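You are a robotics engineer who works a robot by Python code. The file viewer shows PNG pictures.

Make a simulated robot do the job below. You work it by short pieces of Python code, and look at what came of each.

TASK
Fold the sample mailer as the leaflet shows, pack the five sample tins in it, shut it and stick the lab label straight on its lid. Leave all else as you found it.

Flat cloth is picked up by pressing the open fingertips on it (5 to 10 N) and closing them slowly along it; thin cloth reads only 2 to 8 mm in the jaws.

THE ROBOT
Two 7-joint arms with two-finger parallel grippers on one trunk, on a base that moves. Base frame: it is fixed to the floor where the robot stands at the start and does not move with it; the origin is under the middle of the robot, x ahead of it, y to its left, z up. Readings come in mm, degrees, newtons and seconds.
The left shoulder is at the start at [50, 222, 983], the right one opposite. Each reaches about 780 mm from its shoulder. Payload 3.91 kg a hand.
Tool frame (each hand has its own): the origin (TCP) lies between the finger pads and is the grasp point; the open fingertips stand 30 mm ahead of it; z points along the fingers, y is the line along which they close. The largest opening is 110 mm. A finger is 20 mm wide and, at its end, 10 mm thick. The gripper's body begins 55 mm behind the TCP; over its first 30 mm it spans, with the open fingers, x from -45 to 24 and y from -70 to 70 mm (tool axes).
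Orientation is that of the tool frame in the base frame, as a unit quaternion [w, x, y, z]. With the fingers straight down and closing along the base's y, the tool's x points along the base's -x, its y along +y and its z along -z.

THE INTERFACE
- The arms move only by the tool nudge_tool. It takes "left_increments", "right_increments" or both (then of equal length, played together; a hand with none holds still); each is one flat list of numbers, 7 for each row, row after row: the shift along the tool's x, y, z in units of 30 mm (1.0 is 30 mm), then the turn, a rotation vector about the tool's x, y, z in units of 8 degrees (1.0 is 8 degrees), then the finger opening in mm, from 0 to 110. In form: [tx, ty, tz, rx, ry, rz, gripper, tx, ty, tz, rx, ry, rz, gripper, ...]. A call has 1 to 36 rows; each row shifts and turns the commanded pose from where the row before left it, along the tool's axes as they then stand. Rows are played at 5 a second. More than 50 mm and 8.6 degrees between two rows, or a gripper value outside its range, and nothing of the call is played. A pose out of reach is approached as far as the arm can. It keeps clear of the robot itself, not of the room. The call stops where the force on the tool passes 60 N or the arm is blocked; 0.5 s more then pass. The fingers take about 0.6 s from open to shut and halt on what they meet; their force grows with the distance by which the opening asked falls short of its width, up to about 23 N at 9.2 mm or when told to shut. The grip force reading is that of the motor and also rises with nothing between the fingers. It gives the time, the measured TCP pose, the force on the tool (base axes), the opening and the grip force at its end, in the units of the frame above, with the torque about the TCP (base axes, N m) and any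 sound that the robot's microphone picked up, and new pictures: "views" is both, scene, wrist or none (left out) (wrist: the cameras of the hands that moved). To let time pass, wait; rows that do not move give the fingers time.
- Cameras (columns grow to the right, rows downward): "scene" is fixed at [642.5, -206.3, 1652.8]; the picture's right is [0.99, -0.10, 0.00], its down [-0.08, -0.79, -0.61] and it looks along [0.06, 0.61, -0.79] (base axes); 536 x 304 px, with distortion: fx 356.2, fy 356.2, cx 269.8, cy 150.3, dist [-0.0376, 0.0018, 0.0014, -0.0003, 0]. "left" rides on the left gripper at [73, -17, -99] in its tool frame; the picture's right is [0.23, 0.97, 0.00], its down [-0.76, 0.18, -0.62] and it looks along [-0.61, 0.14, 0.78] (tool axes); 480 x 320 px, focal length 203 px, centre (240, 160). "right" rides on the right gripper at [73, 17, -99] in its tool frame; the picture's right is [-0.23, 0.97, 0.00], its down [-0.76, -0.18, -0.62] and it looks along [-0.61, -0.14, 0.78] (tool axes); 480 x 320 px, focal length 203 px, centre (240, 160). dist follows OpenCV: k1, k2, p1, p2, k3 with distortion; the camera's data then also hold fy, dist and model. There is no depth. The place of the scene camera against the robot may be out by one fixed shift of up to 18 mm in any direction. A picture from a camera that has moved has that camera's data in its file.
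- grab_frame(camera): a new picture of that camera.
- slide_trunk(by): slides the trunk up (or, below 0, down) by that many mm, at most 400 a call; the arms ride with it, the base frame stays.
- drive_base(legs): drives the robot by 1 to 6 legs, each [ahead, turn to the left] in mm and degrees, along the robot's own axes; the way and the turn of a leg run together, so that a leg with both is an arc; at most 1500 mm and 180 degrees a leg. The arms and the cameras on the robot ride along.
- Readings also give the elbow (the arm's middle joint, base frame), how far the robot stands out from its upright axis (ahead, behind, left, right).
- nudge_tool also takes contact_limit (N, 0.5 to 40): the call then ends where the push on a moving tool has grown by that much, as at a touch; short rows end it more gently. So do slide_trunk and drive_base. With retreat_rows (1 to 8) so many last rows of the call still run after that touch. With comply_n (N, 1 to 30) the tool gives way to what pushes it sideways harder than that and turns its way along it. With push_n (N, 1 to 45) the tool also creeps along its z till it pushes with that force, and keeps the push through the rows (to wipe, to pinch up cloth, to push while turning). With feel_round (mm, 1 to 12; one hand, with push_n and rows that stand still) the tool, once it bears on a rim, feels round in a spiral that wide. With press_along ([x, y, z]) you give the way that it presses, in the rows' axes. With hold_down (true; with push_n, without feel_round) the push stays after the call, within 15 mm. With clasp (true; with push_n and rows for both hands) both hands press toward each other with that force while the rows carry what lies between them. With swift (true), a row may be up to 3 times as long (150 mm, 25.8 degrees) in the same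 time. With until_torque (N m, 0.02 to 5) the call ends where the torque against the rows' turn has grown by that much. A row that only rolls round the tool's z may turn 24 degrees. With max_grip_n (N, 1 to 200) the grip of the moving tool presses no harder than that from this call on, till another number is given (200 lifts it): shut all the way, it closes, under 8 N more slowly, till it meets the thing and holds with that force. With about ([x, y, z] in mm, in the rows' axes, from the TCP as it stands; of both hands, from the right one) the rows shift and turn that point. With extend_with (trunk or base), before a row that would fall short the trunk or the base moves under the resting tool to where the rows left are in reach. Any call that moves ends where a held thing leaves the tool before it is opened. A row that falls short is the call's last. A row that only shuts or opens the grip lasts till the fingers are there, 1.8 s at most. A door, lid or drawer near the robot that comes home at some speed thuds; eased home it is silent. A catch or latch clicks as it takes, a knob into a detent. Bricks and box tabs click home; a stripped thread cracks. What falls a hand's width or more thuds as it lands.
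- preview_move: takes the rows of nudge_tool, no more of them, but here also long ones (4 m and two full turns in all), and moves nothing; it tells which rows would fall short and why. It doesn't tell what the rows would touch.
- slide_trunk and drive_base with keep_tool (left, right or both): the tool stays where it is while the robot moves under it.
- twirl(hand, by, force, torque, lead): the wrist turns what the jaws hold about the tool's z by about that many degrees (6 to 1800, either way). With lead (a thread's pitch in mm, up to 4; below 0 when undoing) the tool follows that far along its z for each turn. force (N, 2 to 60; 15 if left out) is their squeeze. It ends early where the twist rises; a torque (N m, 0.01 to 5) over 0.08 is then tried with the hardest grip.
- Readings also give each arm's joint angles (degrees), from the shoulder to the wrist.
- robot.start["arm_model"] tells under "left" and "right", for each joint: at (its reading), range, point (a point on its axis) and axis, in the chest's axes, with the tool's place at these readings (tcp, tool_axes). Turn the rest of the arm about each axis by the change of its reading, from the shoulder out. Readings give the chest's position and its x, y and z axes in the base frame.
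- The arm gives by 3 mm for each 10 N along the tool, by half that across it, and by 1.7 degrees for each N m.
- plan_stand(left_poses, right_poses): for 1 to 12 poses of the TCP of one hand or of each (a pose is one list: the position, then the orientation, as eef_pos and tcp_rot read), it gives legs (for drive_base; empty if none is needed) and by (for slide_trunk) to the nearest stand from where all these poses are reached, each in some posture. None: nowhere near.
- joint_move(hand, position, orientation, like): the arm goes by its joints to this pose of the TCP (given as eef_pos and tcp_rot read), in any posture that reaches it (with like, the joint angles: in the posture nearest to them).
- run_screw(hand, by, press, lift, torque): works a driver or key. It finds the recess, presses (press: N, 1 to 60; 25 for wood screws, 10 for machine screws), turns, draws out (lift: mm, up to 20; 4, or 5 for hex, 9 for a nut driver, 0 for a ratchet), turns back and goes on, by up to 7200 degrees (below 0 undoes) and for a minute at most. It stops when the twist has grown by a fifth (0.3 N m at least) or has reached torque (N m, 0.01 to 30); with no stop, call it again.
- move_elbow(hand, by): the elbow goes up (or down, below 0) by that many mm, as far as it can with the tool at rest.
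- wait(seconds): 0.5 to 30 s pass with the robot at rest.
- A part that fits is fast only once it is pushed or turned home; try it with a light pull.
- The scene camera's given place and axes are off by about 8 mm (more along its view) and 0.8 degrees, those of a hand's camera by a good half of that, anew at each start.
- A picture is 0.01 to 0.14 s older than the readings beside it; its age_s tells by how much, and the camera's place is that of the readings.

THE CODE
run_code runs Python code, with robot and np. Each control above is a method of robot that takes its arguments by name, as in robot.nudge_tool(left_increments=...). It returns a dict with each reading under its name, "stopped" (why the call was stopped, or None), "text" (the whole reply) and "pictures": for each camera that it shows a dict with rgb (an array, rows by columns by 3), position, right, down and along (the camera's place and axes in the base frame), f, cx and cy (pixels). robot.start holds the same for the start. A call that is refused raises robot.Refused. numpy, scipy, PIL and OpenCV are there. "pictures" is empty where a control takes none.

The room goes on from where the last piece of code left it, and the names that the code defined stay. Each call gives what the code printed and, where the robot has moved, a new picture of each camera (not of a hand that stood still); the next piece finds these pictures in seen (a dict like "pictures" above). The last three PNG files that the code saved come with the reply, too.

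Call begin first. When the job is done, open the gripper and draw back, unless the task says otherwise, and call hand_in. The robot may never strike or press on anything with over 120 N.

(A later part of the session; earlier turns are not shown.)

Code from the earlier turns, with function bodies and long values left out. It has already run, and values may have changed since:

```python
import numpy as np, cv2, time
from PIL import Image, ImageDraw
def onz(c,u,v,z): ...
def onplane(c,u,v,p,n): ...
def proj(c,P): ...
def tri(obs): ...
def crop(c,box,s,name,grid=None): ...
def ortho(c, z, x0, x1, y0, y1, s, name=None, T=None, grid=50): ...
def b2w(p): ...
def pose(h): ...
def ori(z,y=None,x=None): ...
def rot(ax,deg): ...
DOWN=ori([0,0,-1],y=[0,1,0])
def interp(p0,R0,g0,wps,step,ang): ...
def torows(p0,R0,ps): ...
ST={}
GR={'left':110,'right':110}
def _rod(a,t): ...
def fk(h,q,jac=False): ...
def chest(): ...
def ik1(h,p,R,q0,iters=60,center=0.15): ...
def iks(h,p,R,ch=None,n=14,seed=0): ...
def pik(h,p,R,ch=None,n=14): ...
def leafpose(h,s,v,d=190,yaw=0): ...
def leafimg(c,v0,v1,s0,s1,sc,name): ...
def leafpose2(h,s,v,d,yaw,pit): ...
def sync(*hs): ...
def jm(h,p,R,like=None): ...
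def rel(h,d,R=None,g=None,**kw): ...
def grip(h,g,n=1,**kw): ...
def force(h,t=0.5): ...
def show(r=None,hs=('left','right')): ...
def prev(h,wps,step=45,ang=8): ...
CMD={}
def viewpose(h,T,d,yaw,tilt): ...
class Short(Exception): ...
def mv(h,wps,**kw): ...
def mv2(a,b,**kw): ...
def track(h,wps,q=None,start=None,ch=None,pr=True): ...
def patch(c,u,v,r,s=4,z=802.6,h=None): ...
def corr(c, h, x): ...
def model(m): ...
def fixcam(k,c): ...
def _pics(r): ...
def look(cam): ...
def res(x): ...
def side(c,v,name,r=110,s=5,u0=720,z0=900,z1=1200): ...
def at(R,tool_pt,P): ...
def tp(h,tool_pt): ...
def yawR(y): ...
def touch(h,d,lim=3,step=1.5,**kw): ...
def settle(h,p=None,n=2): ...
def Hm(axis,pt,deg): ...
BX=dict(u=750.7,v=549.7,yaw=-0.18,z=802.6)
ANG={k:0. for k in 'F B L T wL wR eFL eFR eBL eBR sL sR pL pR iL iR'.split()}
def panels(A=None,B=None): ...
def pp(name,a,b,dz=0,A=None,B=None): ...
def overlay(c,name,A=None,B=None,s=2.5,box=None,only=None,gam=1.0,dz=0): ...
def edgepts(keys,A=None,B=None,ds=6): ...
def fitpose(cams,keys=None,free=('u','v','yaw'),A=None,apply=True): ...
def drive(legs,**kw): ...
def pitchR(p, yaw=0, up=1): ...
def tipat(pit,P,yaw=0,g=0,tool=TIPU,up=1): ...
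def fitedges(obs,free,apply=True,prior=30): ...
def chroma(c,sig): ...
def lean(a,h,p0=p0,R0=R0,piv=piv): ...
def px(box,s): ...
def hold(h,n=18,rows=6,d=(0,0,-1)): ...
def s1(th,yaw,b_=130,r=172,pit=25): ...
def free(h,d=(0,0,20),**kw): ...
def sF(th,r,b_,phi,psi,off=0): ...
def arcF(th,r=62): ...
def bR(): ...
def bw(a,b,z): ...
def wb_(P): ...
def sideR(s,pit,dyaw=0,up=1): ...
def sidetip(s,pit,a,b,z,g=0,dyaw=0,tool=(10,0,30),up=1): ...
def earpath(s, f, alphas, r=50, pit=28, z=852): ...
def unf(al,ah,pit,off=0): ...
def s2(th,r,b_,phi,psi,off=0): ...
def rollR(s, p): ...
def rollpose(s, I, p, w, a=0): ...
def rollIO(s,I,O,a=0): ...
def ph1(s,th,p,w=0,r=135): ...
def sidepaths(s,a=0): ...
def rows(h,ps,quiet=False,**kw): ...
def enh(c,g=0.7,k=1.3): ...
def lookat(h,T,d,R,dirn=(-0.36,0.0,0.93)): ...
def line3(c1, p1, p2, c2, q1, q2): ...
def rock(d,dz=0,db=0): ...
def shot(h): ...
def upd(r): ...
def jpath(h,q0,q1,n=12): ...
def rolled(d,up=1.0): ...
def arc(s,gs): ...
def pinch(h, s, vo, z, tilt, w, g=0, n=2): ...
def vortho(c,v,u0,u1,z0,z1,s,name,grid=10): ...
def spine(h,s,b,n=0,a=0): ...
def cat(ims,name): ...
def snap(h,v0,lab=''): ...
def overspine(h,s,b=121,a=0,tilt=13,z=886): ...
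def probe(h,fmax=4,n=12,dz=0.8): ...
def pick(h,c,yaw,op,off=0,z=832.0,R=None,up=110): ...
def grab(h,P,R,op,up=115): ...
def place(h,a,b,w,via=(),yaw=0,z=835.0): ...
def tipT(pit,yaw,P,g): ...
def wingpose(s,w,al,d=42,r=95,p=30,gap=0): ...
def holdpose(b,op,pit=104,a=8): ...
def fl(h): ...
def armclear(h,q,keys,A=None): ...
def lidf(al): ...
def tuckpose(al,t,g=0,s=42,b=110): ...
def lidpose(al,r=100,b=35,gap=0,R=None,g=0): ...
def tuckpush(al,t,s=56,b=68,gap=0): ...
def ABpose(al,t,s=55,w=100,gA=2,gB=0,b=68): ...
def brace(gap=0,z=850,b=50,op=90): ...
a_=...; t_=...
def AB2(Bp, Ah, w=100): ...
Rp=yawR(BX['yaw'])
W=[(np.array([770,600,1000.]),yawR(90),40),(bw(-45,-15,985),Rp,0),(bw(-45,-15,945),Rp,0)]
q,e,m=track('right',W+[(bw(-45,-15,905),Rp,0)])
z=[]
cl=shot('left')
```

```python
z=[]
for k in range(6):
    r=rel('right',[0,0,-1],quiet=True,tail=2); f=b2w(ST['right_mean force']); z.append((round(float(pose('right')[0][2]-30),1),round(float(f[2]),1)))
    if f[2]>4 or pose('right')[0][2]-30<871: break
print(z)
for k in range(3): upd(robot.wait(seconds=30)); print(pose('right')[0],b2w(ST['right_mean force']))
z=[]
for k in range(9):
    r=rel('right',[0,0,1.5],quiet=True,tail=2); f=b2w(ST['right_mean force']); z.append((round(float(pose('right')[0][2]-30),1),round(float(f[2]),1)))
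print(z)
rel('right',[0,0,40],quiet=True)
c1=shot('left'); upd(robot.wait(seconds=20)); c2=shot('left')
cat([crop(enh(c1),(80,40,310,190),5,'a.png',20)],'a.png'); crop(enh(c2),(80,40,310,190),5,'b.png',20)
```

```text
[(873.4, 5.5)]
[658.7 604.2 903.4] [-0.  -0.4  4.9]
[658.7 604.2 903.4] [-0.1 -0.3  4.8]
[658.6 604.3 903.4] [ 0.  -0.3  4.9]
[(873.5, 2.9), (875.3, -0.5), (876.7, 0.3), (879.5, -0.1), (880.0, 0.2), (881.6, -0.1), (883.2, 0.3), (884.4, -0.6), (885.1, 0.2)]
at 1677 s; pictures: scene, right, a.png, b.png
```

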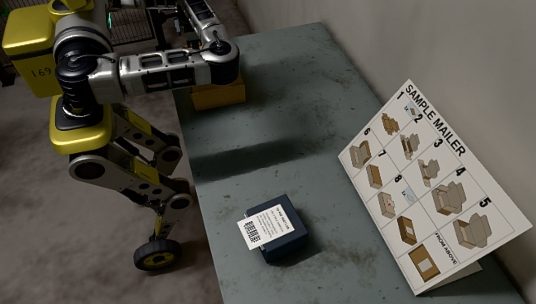

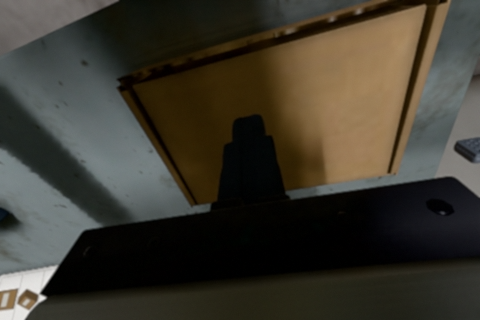

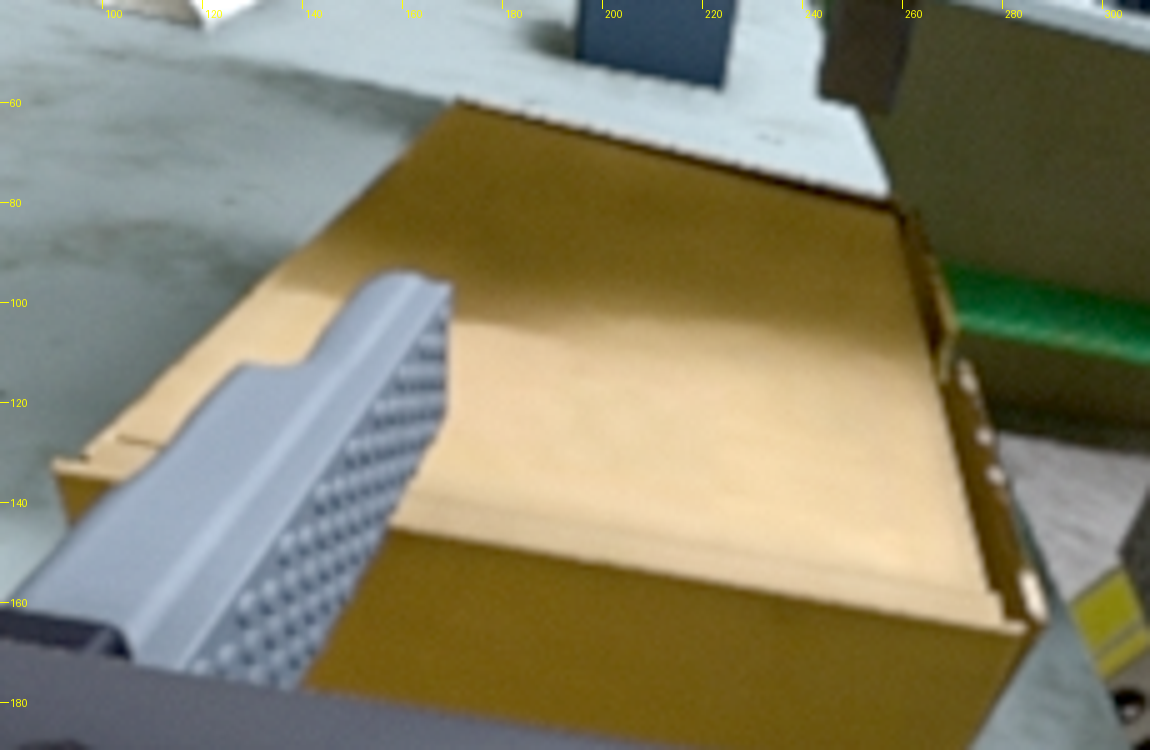

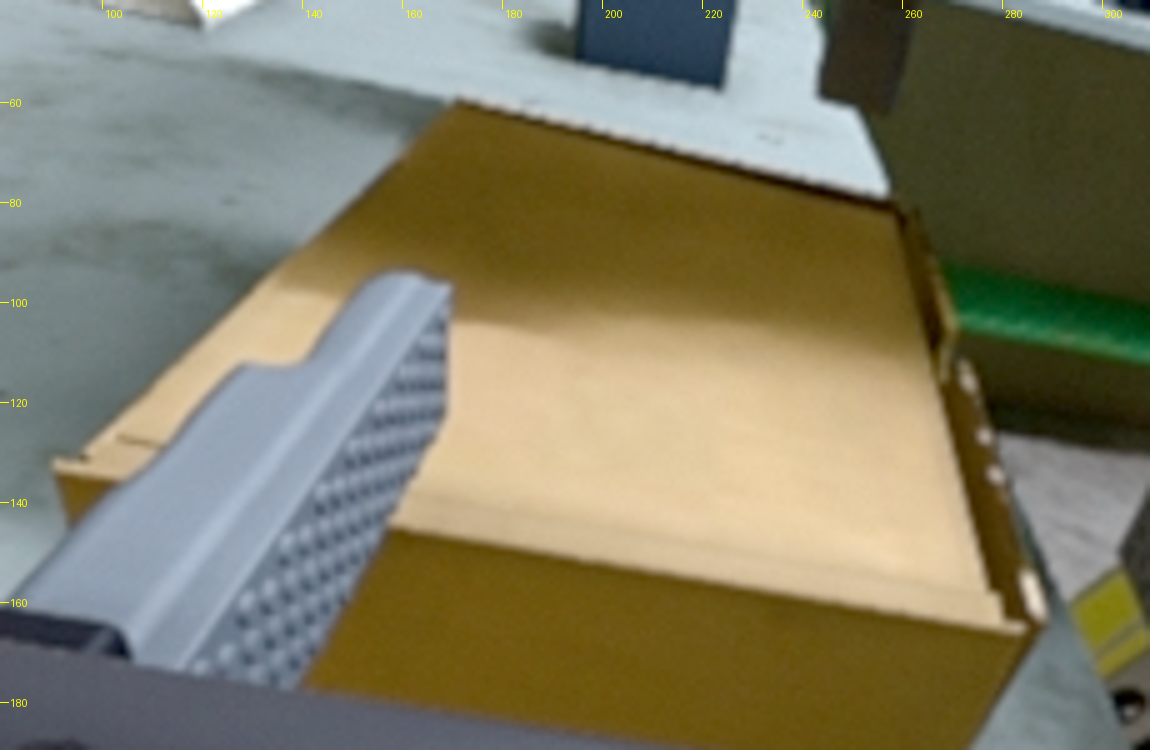

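```python
ANG.update(L=90.3,T=89,wL=89,wR=88)
sync('left'); W=[(np.array([660,850,1000.]),rollR(1,45),0),(np.array([650,830,1020.]),rollR(1,80),0)]
q,e,m=track('left',W); mv('left',W,quiet=True)
W=[(np.array([680,450,1000.]),DOWN,100),(np.array([720,150,1000.]),DOWN,100),(np.array([705,-5,965.]),yawR(7),100)]
q,e,m=track('right',W); assert e<3 and m>3
mv('right',W)
c1=shot('right'); ortho(enh(c1,0.9,1.0),885,600,800,-80,90,5.5,'a.png',grid=10); print(c1['position'])
```

```text
left track: max err 0.0 worst (15, [-10, 117, 14, 129, 121, -70, 35]) end [-10, 117, 14, 129, 121, -70, 35]
right track: max err 0.0 worst (18, [109, 80, -100, 107, 96, -97, 27]) end [103, 88, -99, 85, 90, -94, -10]
t 1685.5 | stop:  | stops so far: 1, the hardest at 79 N
  R p [704.5  -5.5 967.5] z [0.01, -0.0, -1.0] y [-0.12, 0.99, -0.0] F [-1.  -0.2 -0.2] w 99.7 g 0.1 q [76, 88, -72, 85, 89, -94, -10]
[ 633.5   -2.4 1060.4]
at 1686 s; pictures: scene, right, left, a.png
```

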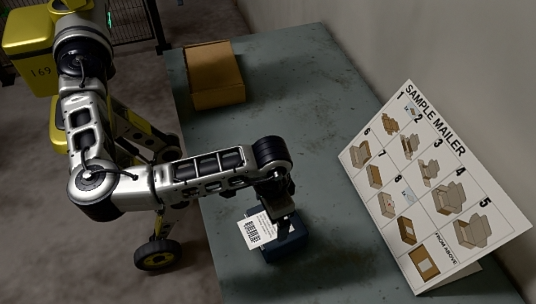

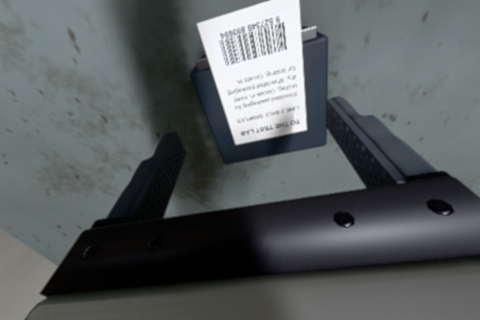

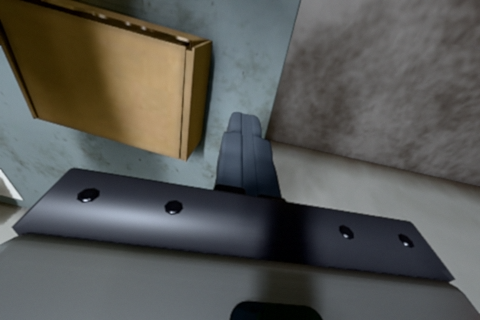

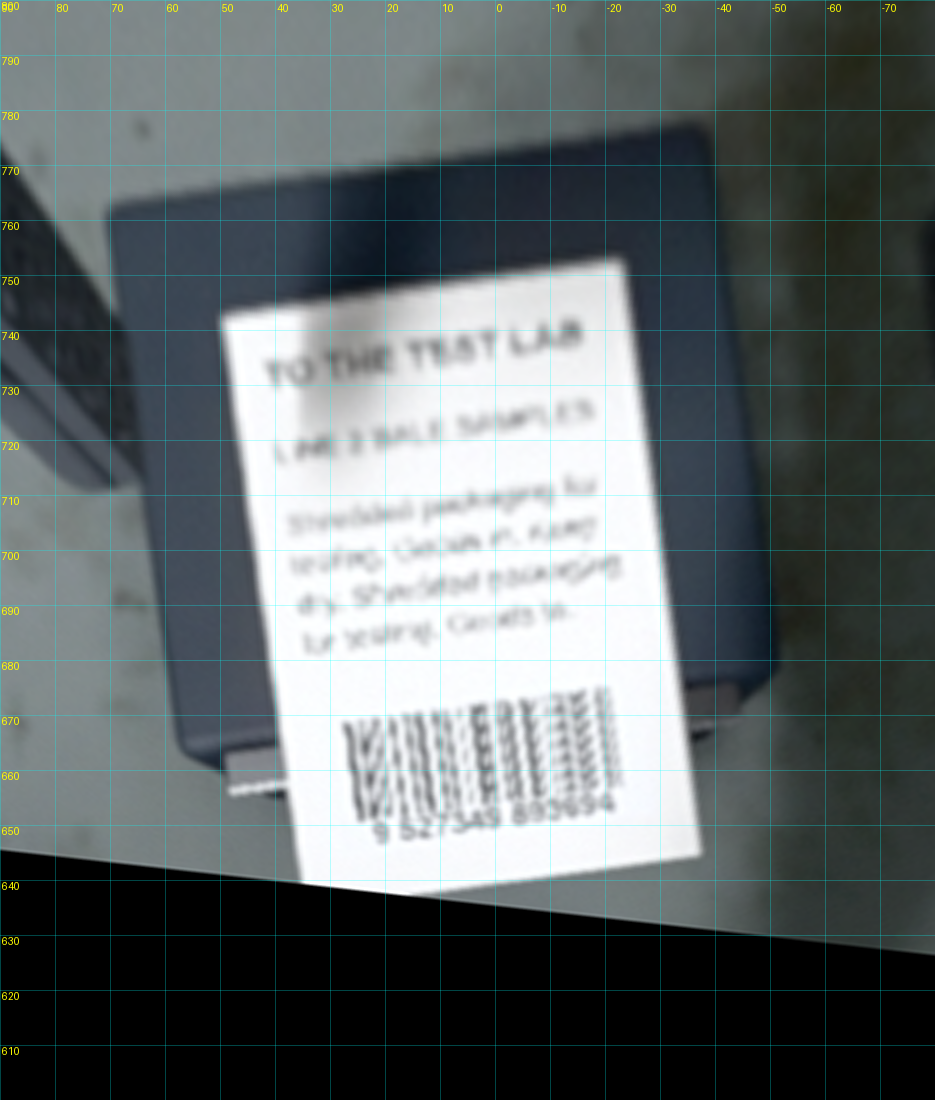

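```python
W=[(np.array([790,-110,960.]),pitchR(72,-8,-1),100)]
q,e,m=track('right',W); assert e<3 and m>3
mv('right',W)
c2=shot('right')
def plane_view(c,O,ex,ey,w,h,s,name):
    xx,yy=np.meshgrid((np.arange(int(w*s))+.5)/s,(np.arange(int(h*s))+.5)/s)
    P=np.array(O,float)+xx.ravel()[:,None]*ex+yy.ravel()[:,None]*ey; uv=proj(c,P).astype(np.float32)
    im=Image.fromarray(cv2.remap(c['rgb'],uv[:,0].reshape(xx.shape),uv[:,1].reshape(xx.shape),cv2.INTER_CUBIC)); im.save(name); return im
up_=np.array([152,0,270.])/np.hypot(152,270)
plane_view(c2,np.array([970,40,799.4])+150*up_,np.array([0,-1,0.]),-up_,270,150,4.5,'a.png')
W=[(np.array([700,-10,1000.]),DOWN,100),(np.array([660,120,960.]),pitchR(70,-80,-1),100)]
q,e,m=track('right',W); assert e<3 and m>3
mv('right',W)
c3=shot('right'); crop(enh(c3,0.9,1.1),(0,0,480,230),2.5,'b.png',20); print(c3['position'])
```

```text
right track: max err 0.0 worst (25, [76, 86, -72, 77, 88, -90, -12]) end [78, 75, -70, 49, 88, -77, -19]
t 1687.2 | stop:  | stops so far: 1, the hardest at 79 N
  R p [ 790.6 -108.4  960.7] z [0.31, -0.05, -0.95] y [0.13, 0.99, -0.01] F [ 0.1  1.  -0.6] w 99.7 g 0.1 q [78, 75, -71, 50, 89, -76, -19]
right track: max err 0.0 worst (15, [82, 88, -72, 84, 89, -100, -4]) end [73, 91, -73, 127, 72, -99, 115]
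t 1691.5 | stop:  | stops so far: 1, the hardest at 79 N
  R p [659.7 119.6 962.3] z [0.07, -0.34, -0.94] y [0.98, 0.18, 0.01] F [ 0.3 -0.3 -0.7] w 99.7 g 0.1 q [71, 91, -71, 127, 72, -98, 115]
[ 653.1  216.5 1026.9]
at 1692 s; pictures: scene, right, a.png, b.png
```

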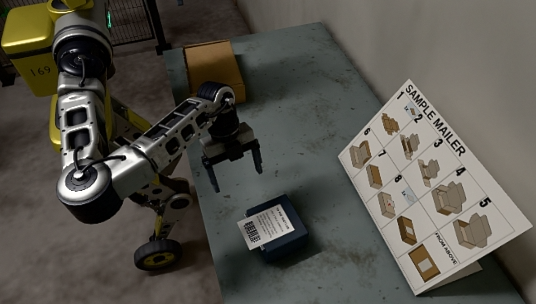

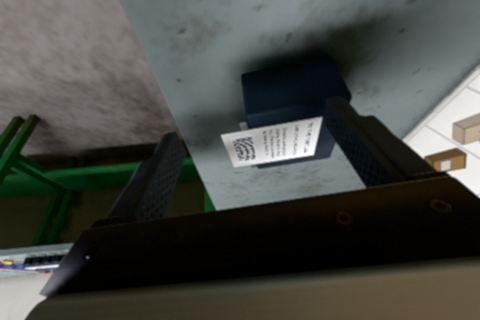

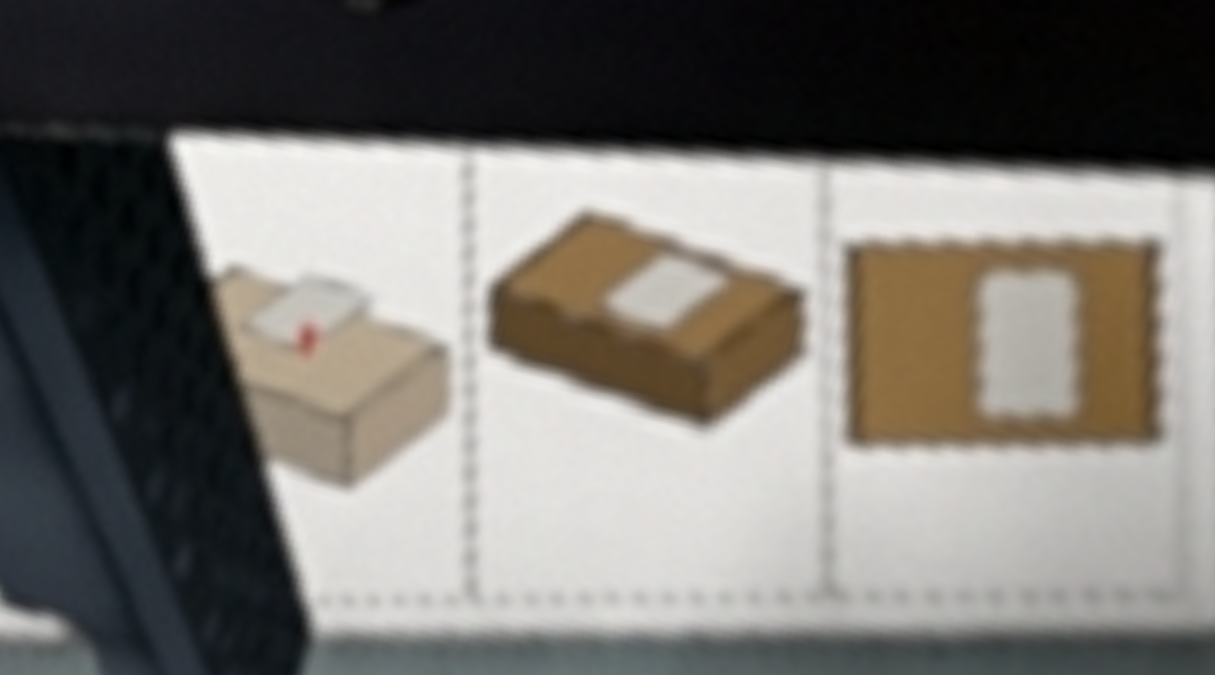

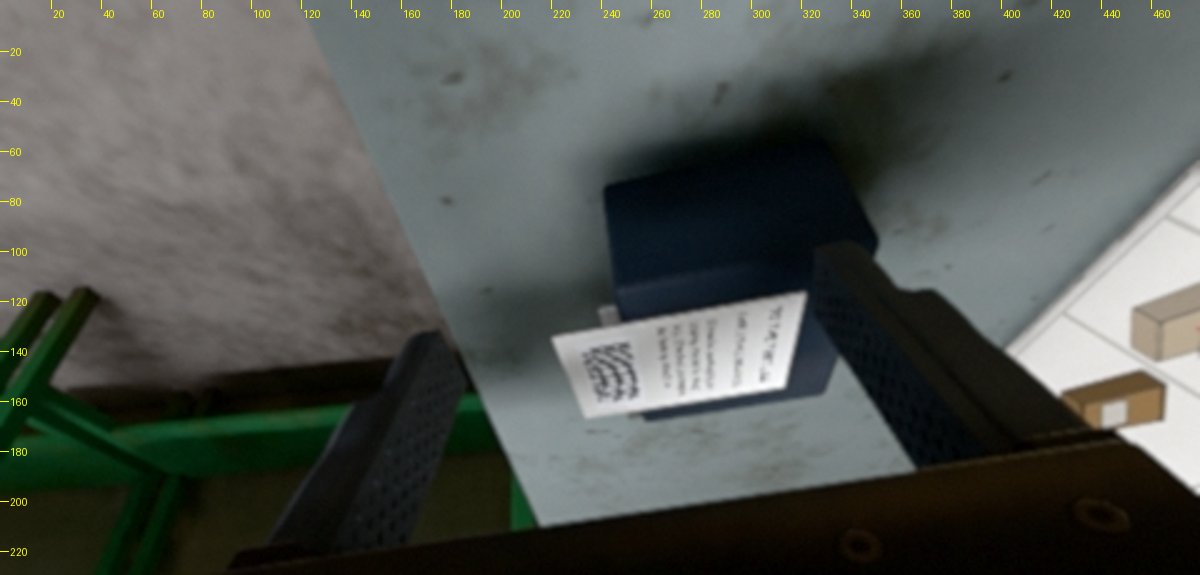

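```python
def quad(c,roi,thr=None,up=6):
    x0,y0,x1,y1=roi; g=cv2.resize(c['rgb'][y0:y1,x0:x1].astype(np.float32),None,fx=up,fy=up,interpolation=cv2.INTER_CUBIC)
    g=g.min(2); thr=thr or 0.62*np.percentile(g,97)
    m=(g>thr).astype(np.uint8); m=cv2.morphologyEx(m,cv2.MORPH_OPEN,np.ones((up*2,up*2),np.uint8))
    cs=max(cv2.findContours(m,cv2.RETR_EXTERNAL,cv2.CHAIN_APPROX_NONE)[0],key=cv2.contourArea)
    hull=cv2.convexHull(cs); eps=2
    while True:
        ap=cv2.approxPolyDP(hull,eps,True)
        if len(ap)<=4: break
        eps*=1.2
    return (ap[:,0,:]+.5)/up-.5+[x0,y0]
print(quad(c3,(210,105,335,175))); sc=look('scene'); print(quad(sc,(228,195,302,258)))
P1={k:proj(c1,[p[0],p[1],885])[0] for k,p in dict(BL=(743,50),BR=(753.3,-23.2),FR=(644.5,-37.5)).items()}
P3=dict(FL=(220.3,134),FR=(233.5,166.5),BL=(322.5,116.3),BR=(314,154.5))
PS=dict(FL=(236.3,221.8),FR=(249.7,249.8),BL=(279.8,203.2),BR=(294.5,229.2))
for k in('FL','FR','BL','BR'):
    print(k,'wrist',tri([(c1,*P1[k]),(c3,*P3[k])]) if k in P1 else '','with scene',tri([(c3,*P3[k]),(sc,*PS[k])]))
print('bar',tri([(c1,*proj(c1,[656,48,885])[0]),(c3,239,123.5)]))
```

```text
[[321.1 117.9]
 [311.8 155.2]
 [233.9 167.4]
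 [221.4 137.1]]
[[279.9 205.1]
 [293.6 229.9]
 [249.2 249.1]
 [237.2 221.8]]
FL wrist  with scene (array([633.8,  35.1, 875.4]), [0.3, 0.3])
FR wrist (array([644.6, -39.1, 876.7]), [0.4, 0.4]) with scene (array([644.3, -40.9, 875.6]), [0.2, 0.2])
BL wrist (array([747.3,  52.2, 877.5]), [0.4, 0.4]) with scene (array([747.8,  50.7, 875.9]), [0.0, 0.0])
BR wrist (array([758.3, -24.1, 877.4]), [0.2, 0.2]) with scene (array([758.3, -25.1, 876.7]), [0.3, 0.3])
bar (array([656.8,  50.6, 876. ]), [0.4, 0.4])
at 1692 s; pictures: none, as the robot has not moved
```

```python
LF=np.array([639.2,-2.3,876.3]); LY=8.0
def labR(pit,yaw):
    z=rot([0,0,1],yaw)@[np.cos(np.radians(pit)),0,-np.sin(np.radians(pit))] if yaw else np.array([np.cos(np.radians(pit)),0,-np.sin(np.radians(pit))])
    return ori(z,y=[0,0,1])
ch=(np.array([197,549.,1131]),np.eye(3))
Rk=labR(0,LY); Pk=at(Rk,[0,0,12],LF)
print('pick'); pik('right',Pk,Rk,ch,n=16)
Rl=labR(12,-4); Pl=at(Rl,[0,0,12],bw(-57,-20,895))
print('place'); pik('right',Pl,Rl,ch,n=16)
W=[(np.array([700,200,1000.]),yawR(-40),30),(np.array([720,220,1000.]),DOWN,30)]
q,e,m=track('right',W)
```

```text
pick
r [  5  86 -55  78  71  53 107] margin 61 elbow [ 261.   31. 1095.]
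r [  33   87  -85   78 -106  -55  -74] margin 58 elbow [ 268.   31. 1101.]
r [ 36  87 -89  78  74  55 106] margin 58 elbow [ 269.   31. 1101.]
r [   0   86  -50   78 -109  -53  -73] margin 55 elbow [ 260.   31. 1094.]
place
r [ 17  -3 -63 102 123  78 -25] margin 20 elbow [343. 360. 850.]
r [ 11  -7 -58 102 -62 -72 151] margin 16 elbow [312. 378. 844.]
r [  79   -5 -120  102    6 -108 -148] margin 7 elbow [ 535.  369. 1067.]
right track: max err 0.0 worst (14, [82, 77, -70, 116, 93, -101, 69]) end [88, 73, -77, 114, 94, -100, 41]
at 1692 s; pictures: none, as the robot has not moved
```

```python
mv('right',[(np.array([720,180,1010.]),yawR(-60),30)],quiet=True)
drive([[-150,0]])
print(onz(sc,152,50,0), ST['stands out'])
pre=(Pk+[-45,-6,0],Rk,22)
A=[(np.array([600,100,1010.]),yawR(-82),22),(np.array([600,20,980.]),labR(45,8),22),(pre[0]+[-10,0,40],labR(10,8),22),pre,(Pk,Rk,22)]
q,e,m=track('right',A)
B=[(Pk+[-90,-12,30],Rk,0),(np.array([600,200,960.]),labR(5,8),0),(np.array([630,450,950.]),labR(10,0),0),(Pl+[0,0,30],Rl,0),(Pl,Rl,0)]
q2,e,m=track('right',B,q=q,start=(Pk,Rk)); print(armclear('right',q2,[]))
for q0 in([33,87,-85,78,-106,-55,-74],[36,87,-89,78,74,55,106]):
    q2,e,m=track('right',B,q=q0,start=(Pk,Rk)); print(armclear('right',q2,[]))
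```

```text
t 1695.9 | stop:  | stops so far: 1, the hardest at 79 N
  L p [ 502.1  832.2 1018. ] z [-0.02, -0.17, -0.99] y [0.07, 0.98, -0.17] F [ 0.5 -0.2  0. ] w 0.0 g 18.5 q [45, 71, -23, 129, 101, -109, 49]
  R p [ 572.8  179.3 1011.6] z [0.01, -0.0, -1.0] y [0.86, 0.5, 0.0] F [-0.2  0.4 -0.3] w 29.4 g 0.2 q [81, 77, -67, 110, 93, -104, 94]
 chest [ 189.9  547.9 1137.3] hd 0.1
[ 446.8 2014.3    0. ] [440.0, 293.0, 573.0, 572.0]
right track: max err 8.3 worst (1, [162, 142, -146, 79, 137, -42, -7]) end [168, 144, -146, 77, 130, -42, -4]
right track: max err 64.3 worst (1, [135, 137, -146, 120, 134, -8, 8]) end [30, 2, -74, 100, 133, 88, -15]
(array([393., 336., 881.]), array([451., 613., 937.]), {})
right track: max err 1.5 worst (1, [48, 66, -88, 138, -34, -72, -171]) end [76, -3, -118, 100, 2, -107, -151]
(array([ 526.,  361., 1057.]), array([451., 613., 937.]), {})
right track: max err 0.0 worst (5, [38, 75, -77, 139, 142, 62, 13]) end [24, 0, -69, 100, 129, 83, -19]
(array([370., 344., 869.]), array([451., 613., 937.]), {})
at 1696 s; pictures: scene, right, left
```

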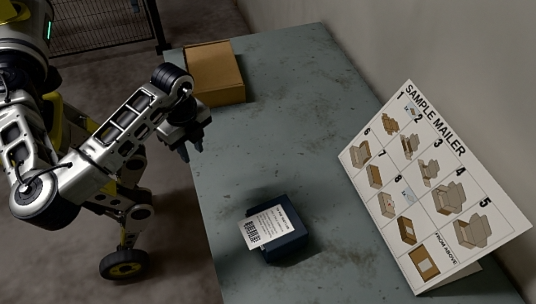

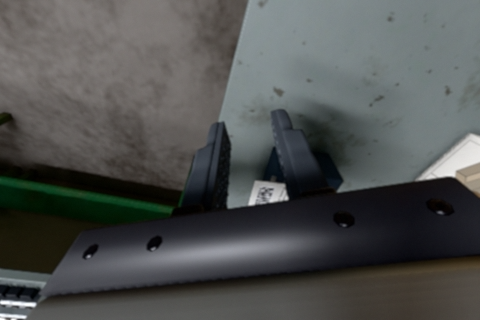

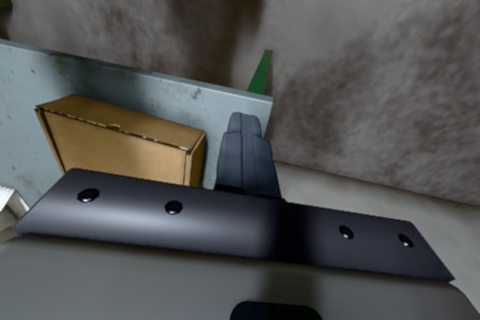

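```python
hi=(np.array([580,-10,1000.]),Rk)
cp,cR=chest()
q0,err,mar,pts=ik1('right',cR.T@(hi[0]-cp),cR.T@hi[1],[50,87,-89,78,74,55,106]); print(q0,err,mar,cR@pts[3]+cp)
jpath('right',ST['right_joint angles'],q0)
q,e,m=track('right',[pre,(Pk,Rk,22)],q=q0,start=hi); print(armclear('right',q,[]))
B=[(Pk+[-90,-12,30],Rk,0),(np.array([600,60,990.]),labR(5,8),0),(np.array([730,220,980.]),labR(8,8),0),(np.array([720,430,980.]),labR(10,0),0),(Pl+[0,0,50],Rl,0),(Pl,Rl,0)]
q2,e,m=track('right',B,q=q,start=(Pk,Rk)); print(armclear('right',q2,[]))
```

```text
[ 38.5 108.7 -84.1  97.6  71.3  49.  112. ] 2.828684933083244e-13 38.27425116085239 [ 195.7   37.5 1198.6]
[572. 179. 982.] [601. 177. 956.] [627. 167. 936.] [650. 150. 922.] [668. 129. 913.] [680. 103. 910.] [685.  77. 913.] [683.  52. 921.] [674.  29. 935.] [658.  12. 954.] [637.  -0. 975.] [ 610.   -6. 1000.] 
right track: max err 0.0 worst (43, [38, 104, -87, 94, 73, 52, 109]) end [36, 85, -89, 77, 74, 55, 106]
(array([ 269.,   31., 1101.]), array([439., -30., 876.]), {})
right track: max err 8.1 worst (1, [58, 61, -79, 121, 163, 55, 3]) end [24, 0, -68, 100, 128, 83, -20]
(array([367., 346., 868.]), array([451., 613., 937.]), {})
at 1696 s; pictures: none, as the robot has not moved
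```

```python
r=upd(robot.slide_trunk(by=70)); sync()
jm('right',hi[0]+[0,0,70],hi[1],like=q0); GR['right']=ST['right_width']
r=upd(robot.slide_trunk(by=-50)); sync(); print(chest()[0])
pre=(Pk+[-45,-6.3,0],Rk,22)
mv('right',[(pre[0]+[-15,0,60],Rk,22)],quiet=True)
mv('right',[(pre[0]+[0,0,6],Rk,22)],step=10,contact_limit=5); settle('right',pre[0]+[0,0,6])
c4=shot('right'); show(None,('right',)); crop(enh(c4),(120,0,400,210),4,'a.png',20)
print(proj(c4,[[633.8,35.5,876.3],[644.5,-40,876.3],[747.5,51.5,877],[758.3,-24.5,877]]))
```

```text
t 1701.3 | stop:  | stops so far: 1, the hardest at 79 N
  R p [ 579.3   -9.4 1070.8] z [0.99, 0.14, 0.0] y [-0.0, 0.0, 1.0] F [ 1.3 -0.3 -0.3] w 29.4 g 0.0 q [38, 109, -84, 98, 72, 49, 111]
[ 189.9  547.7 1156.1]
t 1707.1 | stop:  | stops so far: 1, the hardest at 79 N
  R p [584.2  -8.1 881. ] z [0.99, 0.15, 0.01] y [-0.01, -0.0, 1.0] F [-0.1 -0.3 -0.2] w 21.7 g 0.1 q [32, 87, -93, 77, 76, 64, 105]
  R p [583.8 -11.  883.5] z [0.99, 0.15, 0.01] y [-0.01, -0.0, 1.0] F [-0.1  0.3  0.1] w 21.7 g 0.1 q [32, 88, -93, 78, 76, 64, 106]
[[226.3  63.7]
 [249.2 151.2]
 [233.   39.1]
 [247.4 102.3]]
at 1709 s; pictures: scene, right, left, a.png
```

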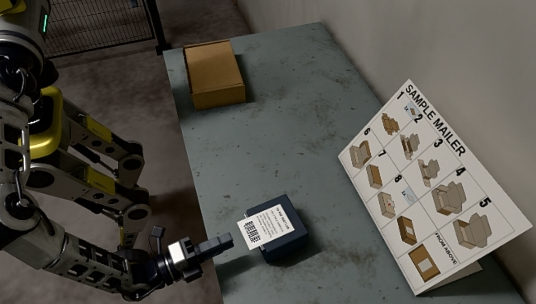

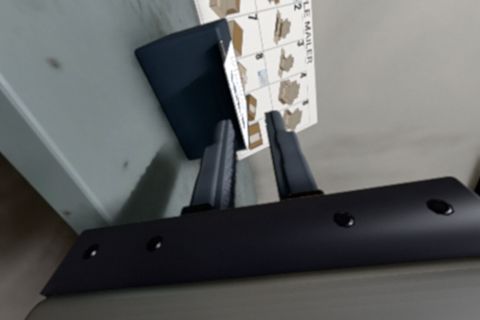

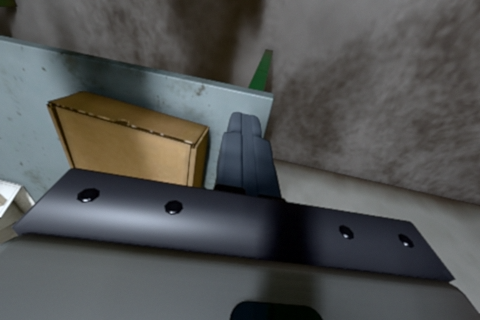

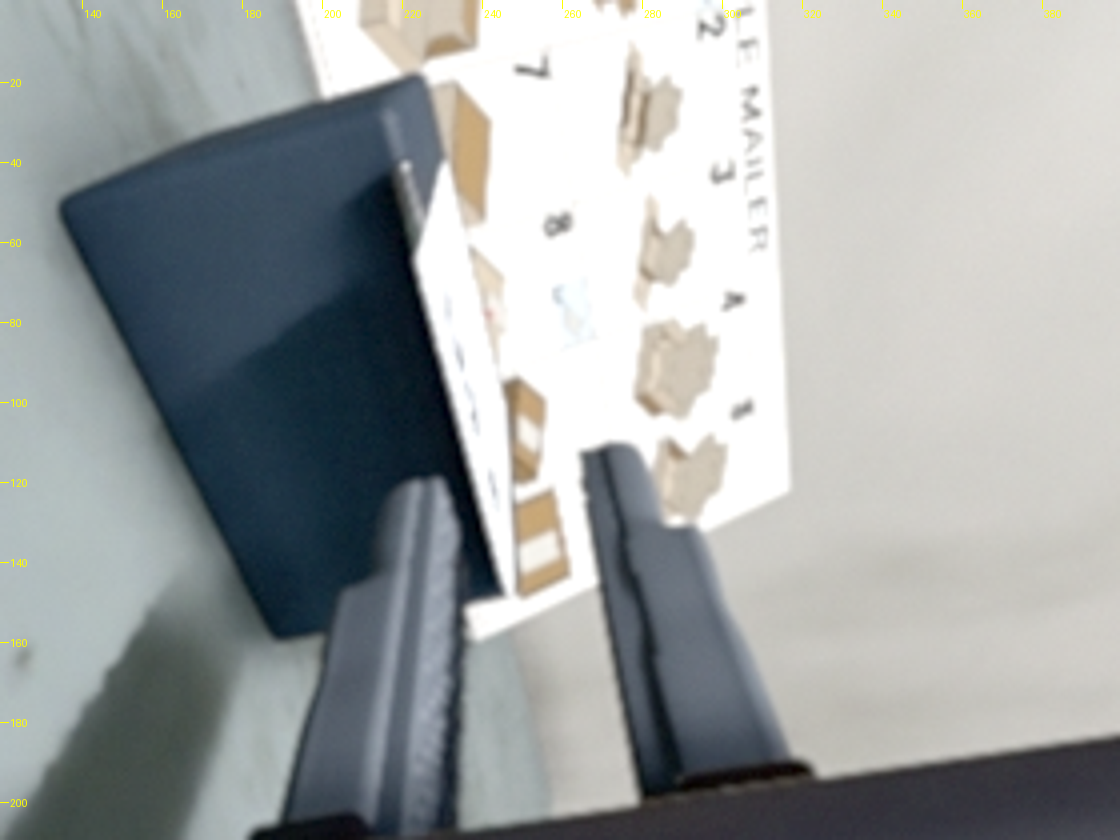

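```python
w_=ST['right_width']; print(proj(c4,[tp('right',[10,-w_/2,30]),tp('right',[10,w_/2,30])]))
print(tri([(c4,222.8,64),(c3,220.3,134)]),onplane(c4,222.8,64,[633.8,0,0],[1,0,0]))
LF[2]=874.3; Pk=at(Rk,[0,0,12],LF)
mv('right',[(Pk+[-24,-3.4,0],Rk,20)],step=5,quiet=True); settle('right',Pk+[-24,-3.4,0])
mv('right',[(Pk,Rk,20)],step=3,contact_limit=3); settle('right',Pk)
c5=shot('right'); show(None,('right',)); crop(enh(c5,1,1),(160,20,340,210),6,'a.png',20); crop(look('scene'),(200,180,320,280),9,'b.png',20)
print(proj(c5,[[633.8,35.5,874.3],[644.5,-40,874.3]]),Pk)
```

```text
[[230.9 119. ]
 [262.6 112.3]]
(array([634. ,  35.3, 874.5]), [0.8, 0.8]) [633.8  35.9 873.9]
t 1713.3 | stop:  | stops so far: 1, the hardest at 79 N
  R p [628.8  -4.3 875.5] z [0.99, 0.15, 0.0] y [-0.0, -0.0, 1.0] F [-0.6  0.  -0.1] w 20.2 g 0.1 q [35, 82, -90, 72, 74, 58, 107]
  R p [627.8  -4.3 876.3] z [0.99, 0.15, 0.0] y [-0.0, -0.0, 1.0] F [-1.  -0.3 -0.8] w 20.2 g 0.1 q [35, 82, -90, 72, 74, 58, 107]
[[231.4  78.6]
 [258.6 183.2]] [627.3  -4.  874.3]
at 1715 s; pictures: scene, right, a.png, b.png
```

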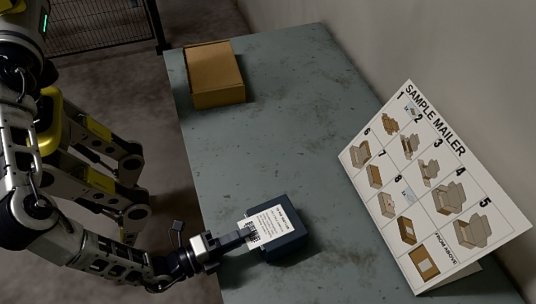

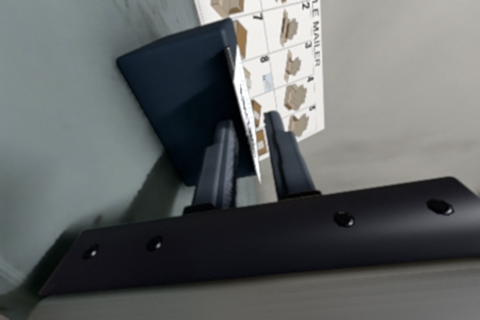

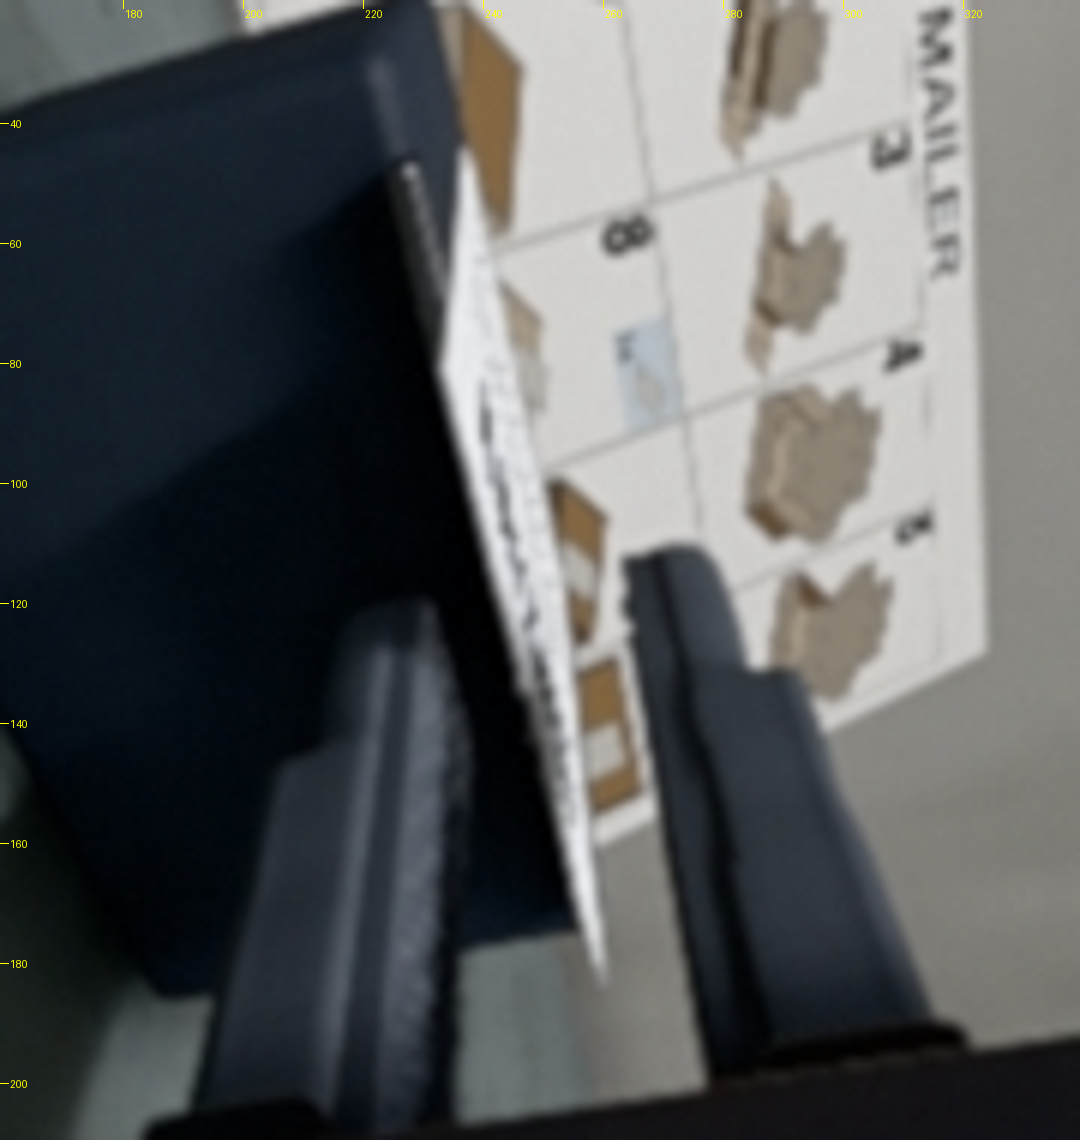

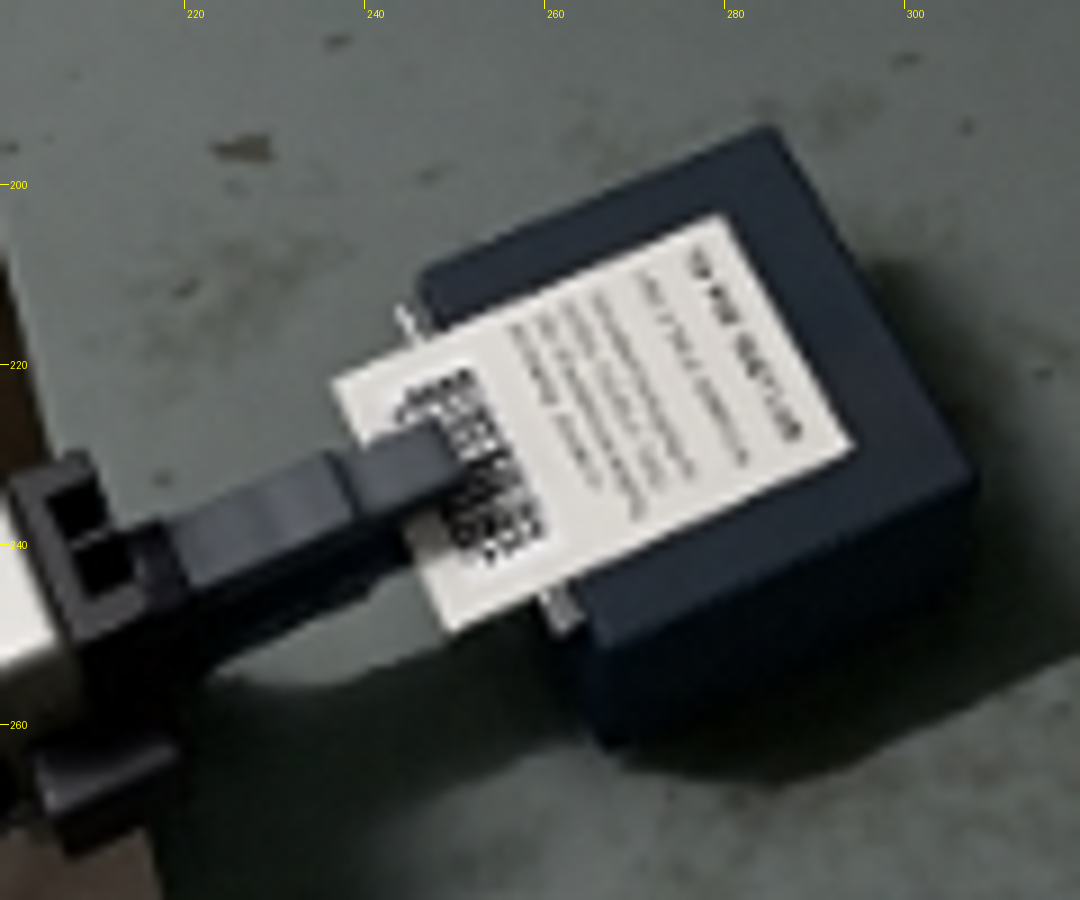

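```python
grip('right',0,4,max_grip_n=200); sync('right'); PG=pose('right')
d=Rk[:,2]
for k in range(4):
    r=rel('right',-d*3+[0,0,1.5],step=1.5,contact_limit=8,quiet=True,tail=1); print(pose('right')[0],b2w(ST['right_ft_force']),ST['right_width'])
    if r['stopped']: break
c5=shot('right'); crop(enh(c5,1,1),(160,0,340,210),5,'a.png',20); crop(look('scene'),(200,180,320,280),9,'b.png',20)
```

```text
t 1716.0 | stop:  | stops so far: 1, the hardest at 79 N
  R p [627.9  -4.4 876.4] z [0.99, 0.15, 0.0] y [-0.0, -0.0, 1.0] F [-0.2  0.7  0.3] w 0.0 g 21.5 q [35, 82, -90, 72, 74, 58, 107]
[624.9  -6.7 877.9] [-0.6 -0.7 -0.1] 0.0
[622.1  -5.4 877.8] [0.7 0.4 0.4] 0.0
[618.2  -6.2 878.2] [-0.2 -0.5 -0.2] 0.0
[616.3  -4.9 881. ] [ 0.5 -0.   0.8] 0.0
at 1721 s; pictures: scene, right, a.png, b.png
```

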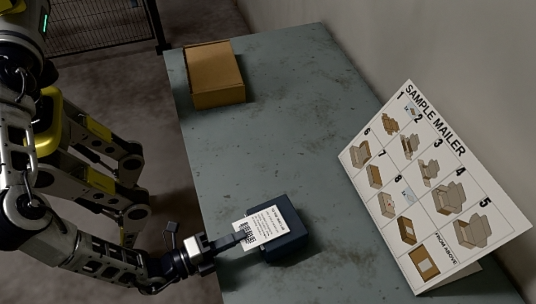

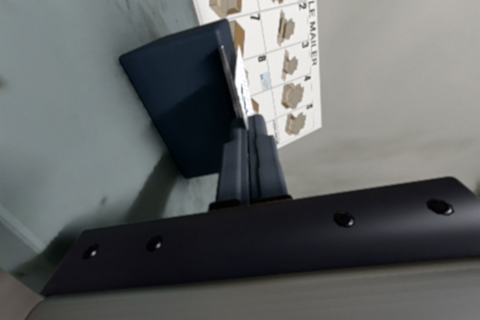

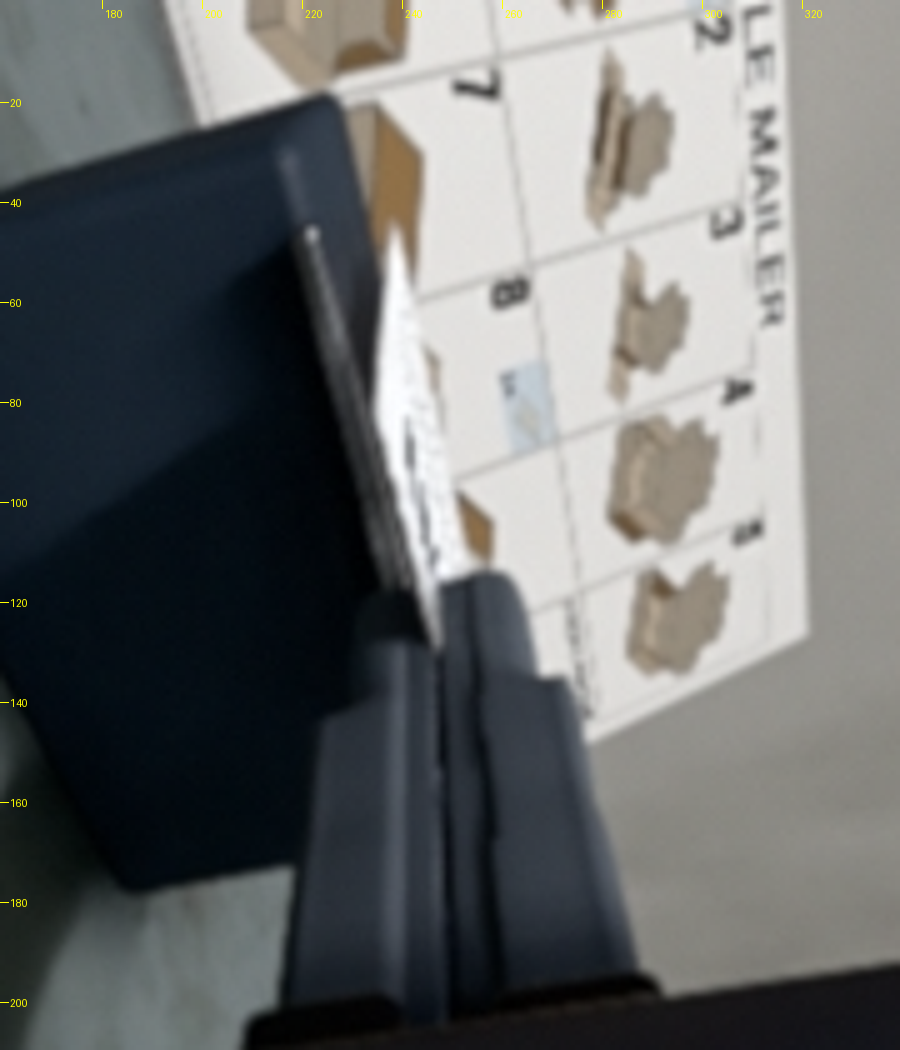

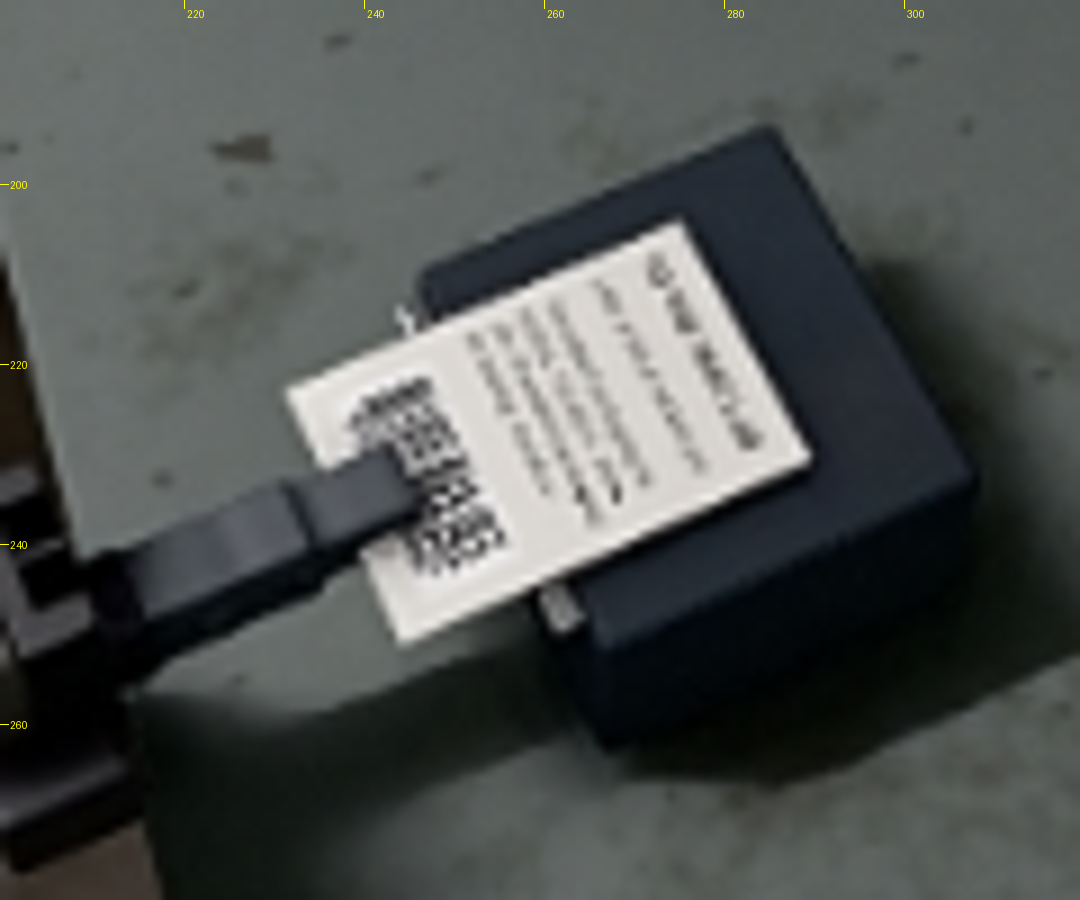

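```python
rel('right',[-10,0,25],step=8,quiet=True); rel('right',[0,0,70],step=15,quiet=True)
B=[(np.array([700,120,985.]),labR(5,15),0),(np.array([740,280,985.]),labR(10,15),0),(np.array([700,450,985.]),labR(12,5),0),(Pl+[0,0,60],Rl,0)]
print(prev('right',B+[(Pl,Rl,0)])); q,e,m=track('right',B+[(Pl,Rl,0)])
VL=(np.array([690,640,990.]),pitchR(84,0,-1),100)
q,e,m=track('left',[VL]); assert e<3 and m>3
mv('left',[VL])
cb=shot('left'); ortho(enh(cb,0.9,1.1),876.5,600,810,465,765,4,'a.png',grid=20); print(cb['position'])
```

```text
every row is in reach
right track: max err 15.4 worst (1, [68, 55, -94, 121, 163, 59, 6]) end [24, 1, -71, 97, 128, 82, -16]
left track: max err 0.0 worst (7, [59, 65, -40, 126, 97, -108, 53]) end [90, 26, -85, 87, 84, -92, 61]
t 1725.1 | stop:  | stops so far: 1, the hardest at 79 N
  L p [690.3 641.9 990. ] z [0.1, 0.0, -0.99] y [-0.0, 1.0, 0.0] F [ 0.   0.2 -1.4] w 99.5 g 0.1 q [80, 24, -73, 88, 75, -100, 60]
[ 611.9  624.  1080.9]
at 1726 s; pictures: scene, right, left, a.png
```

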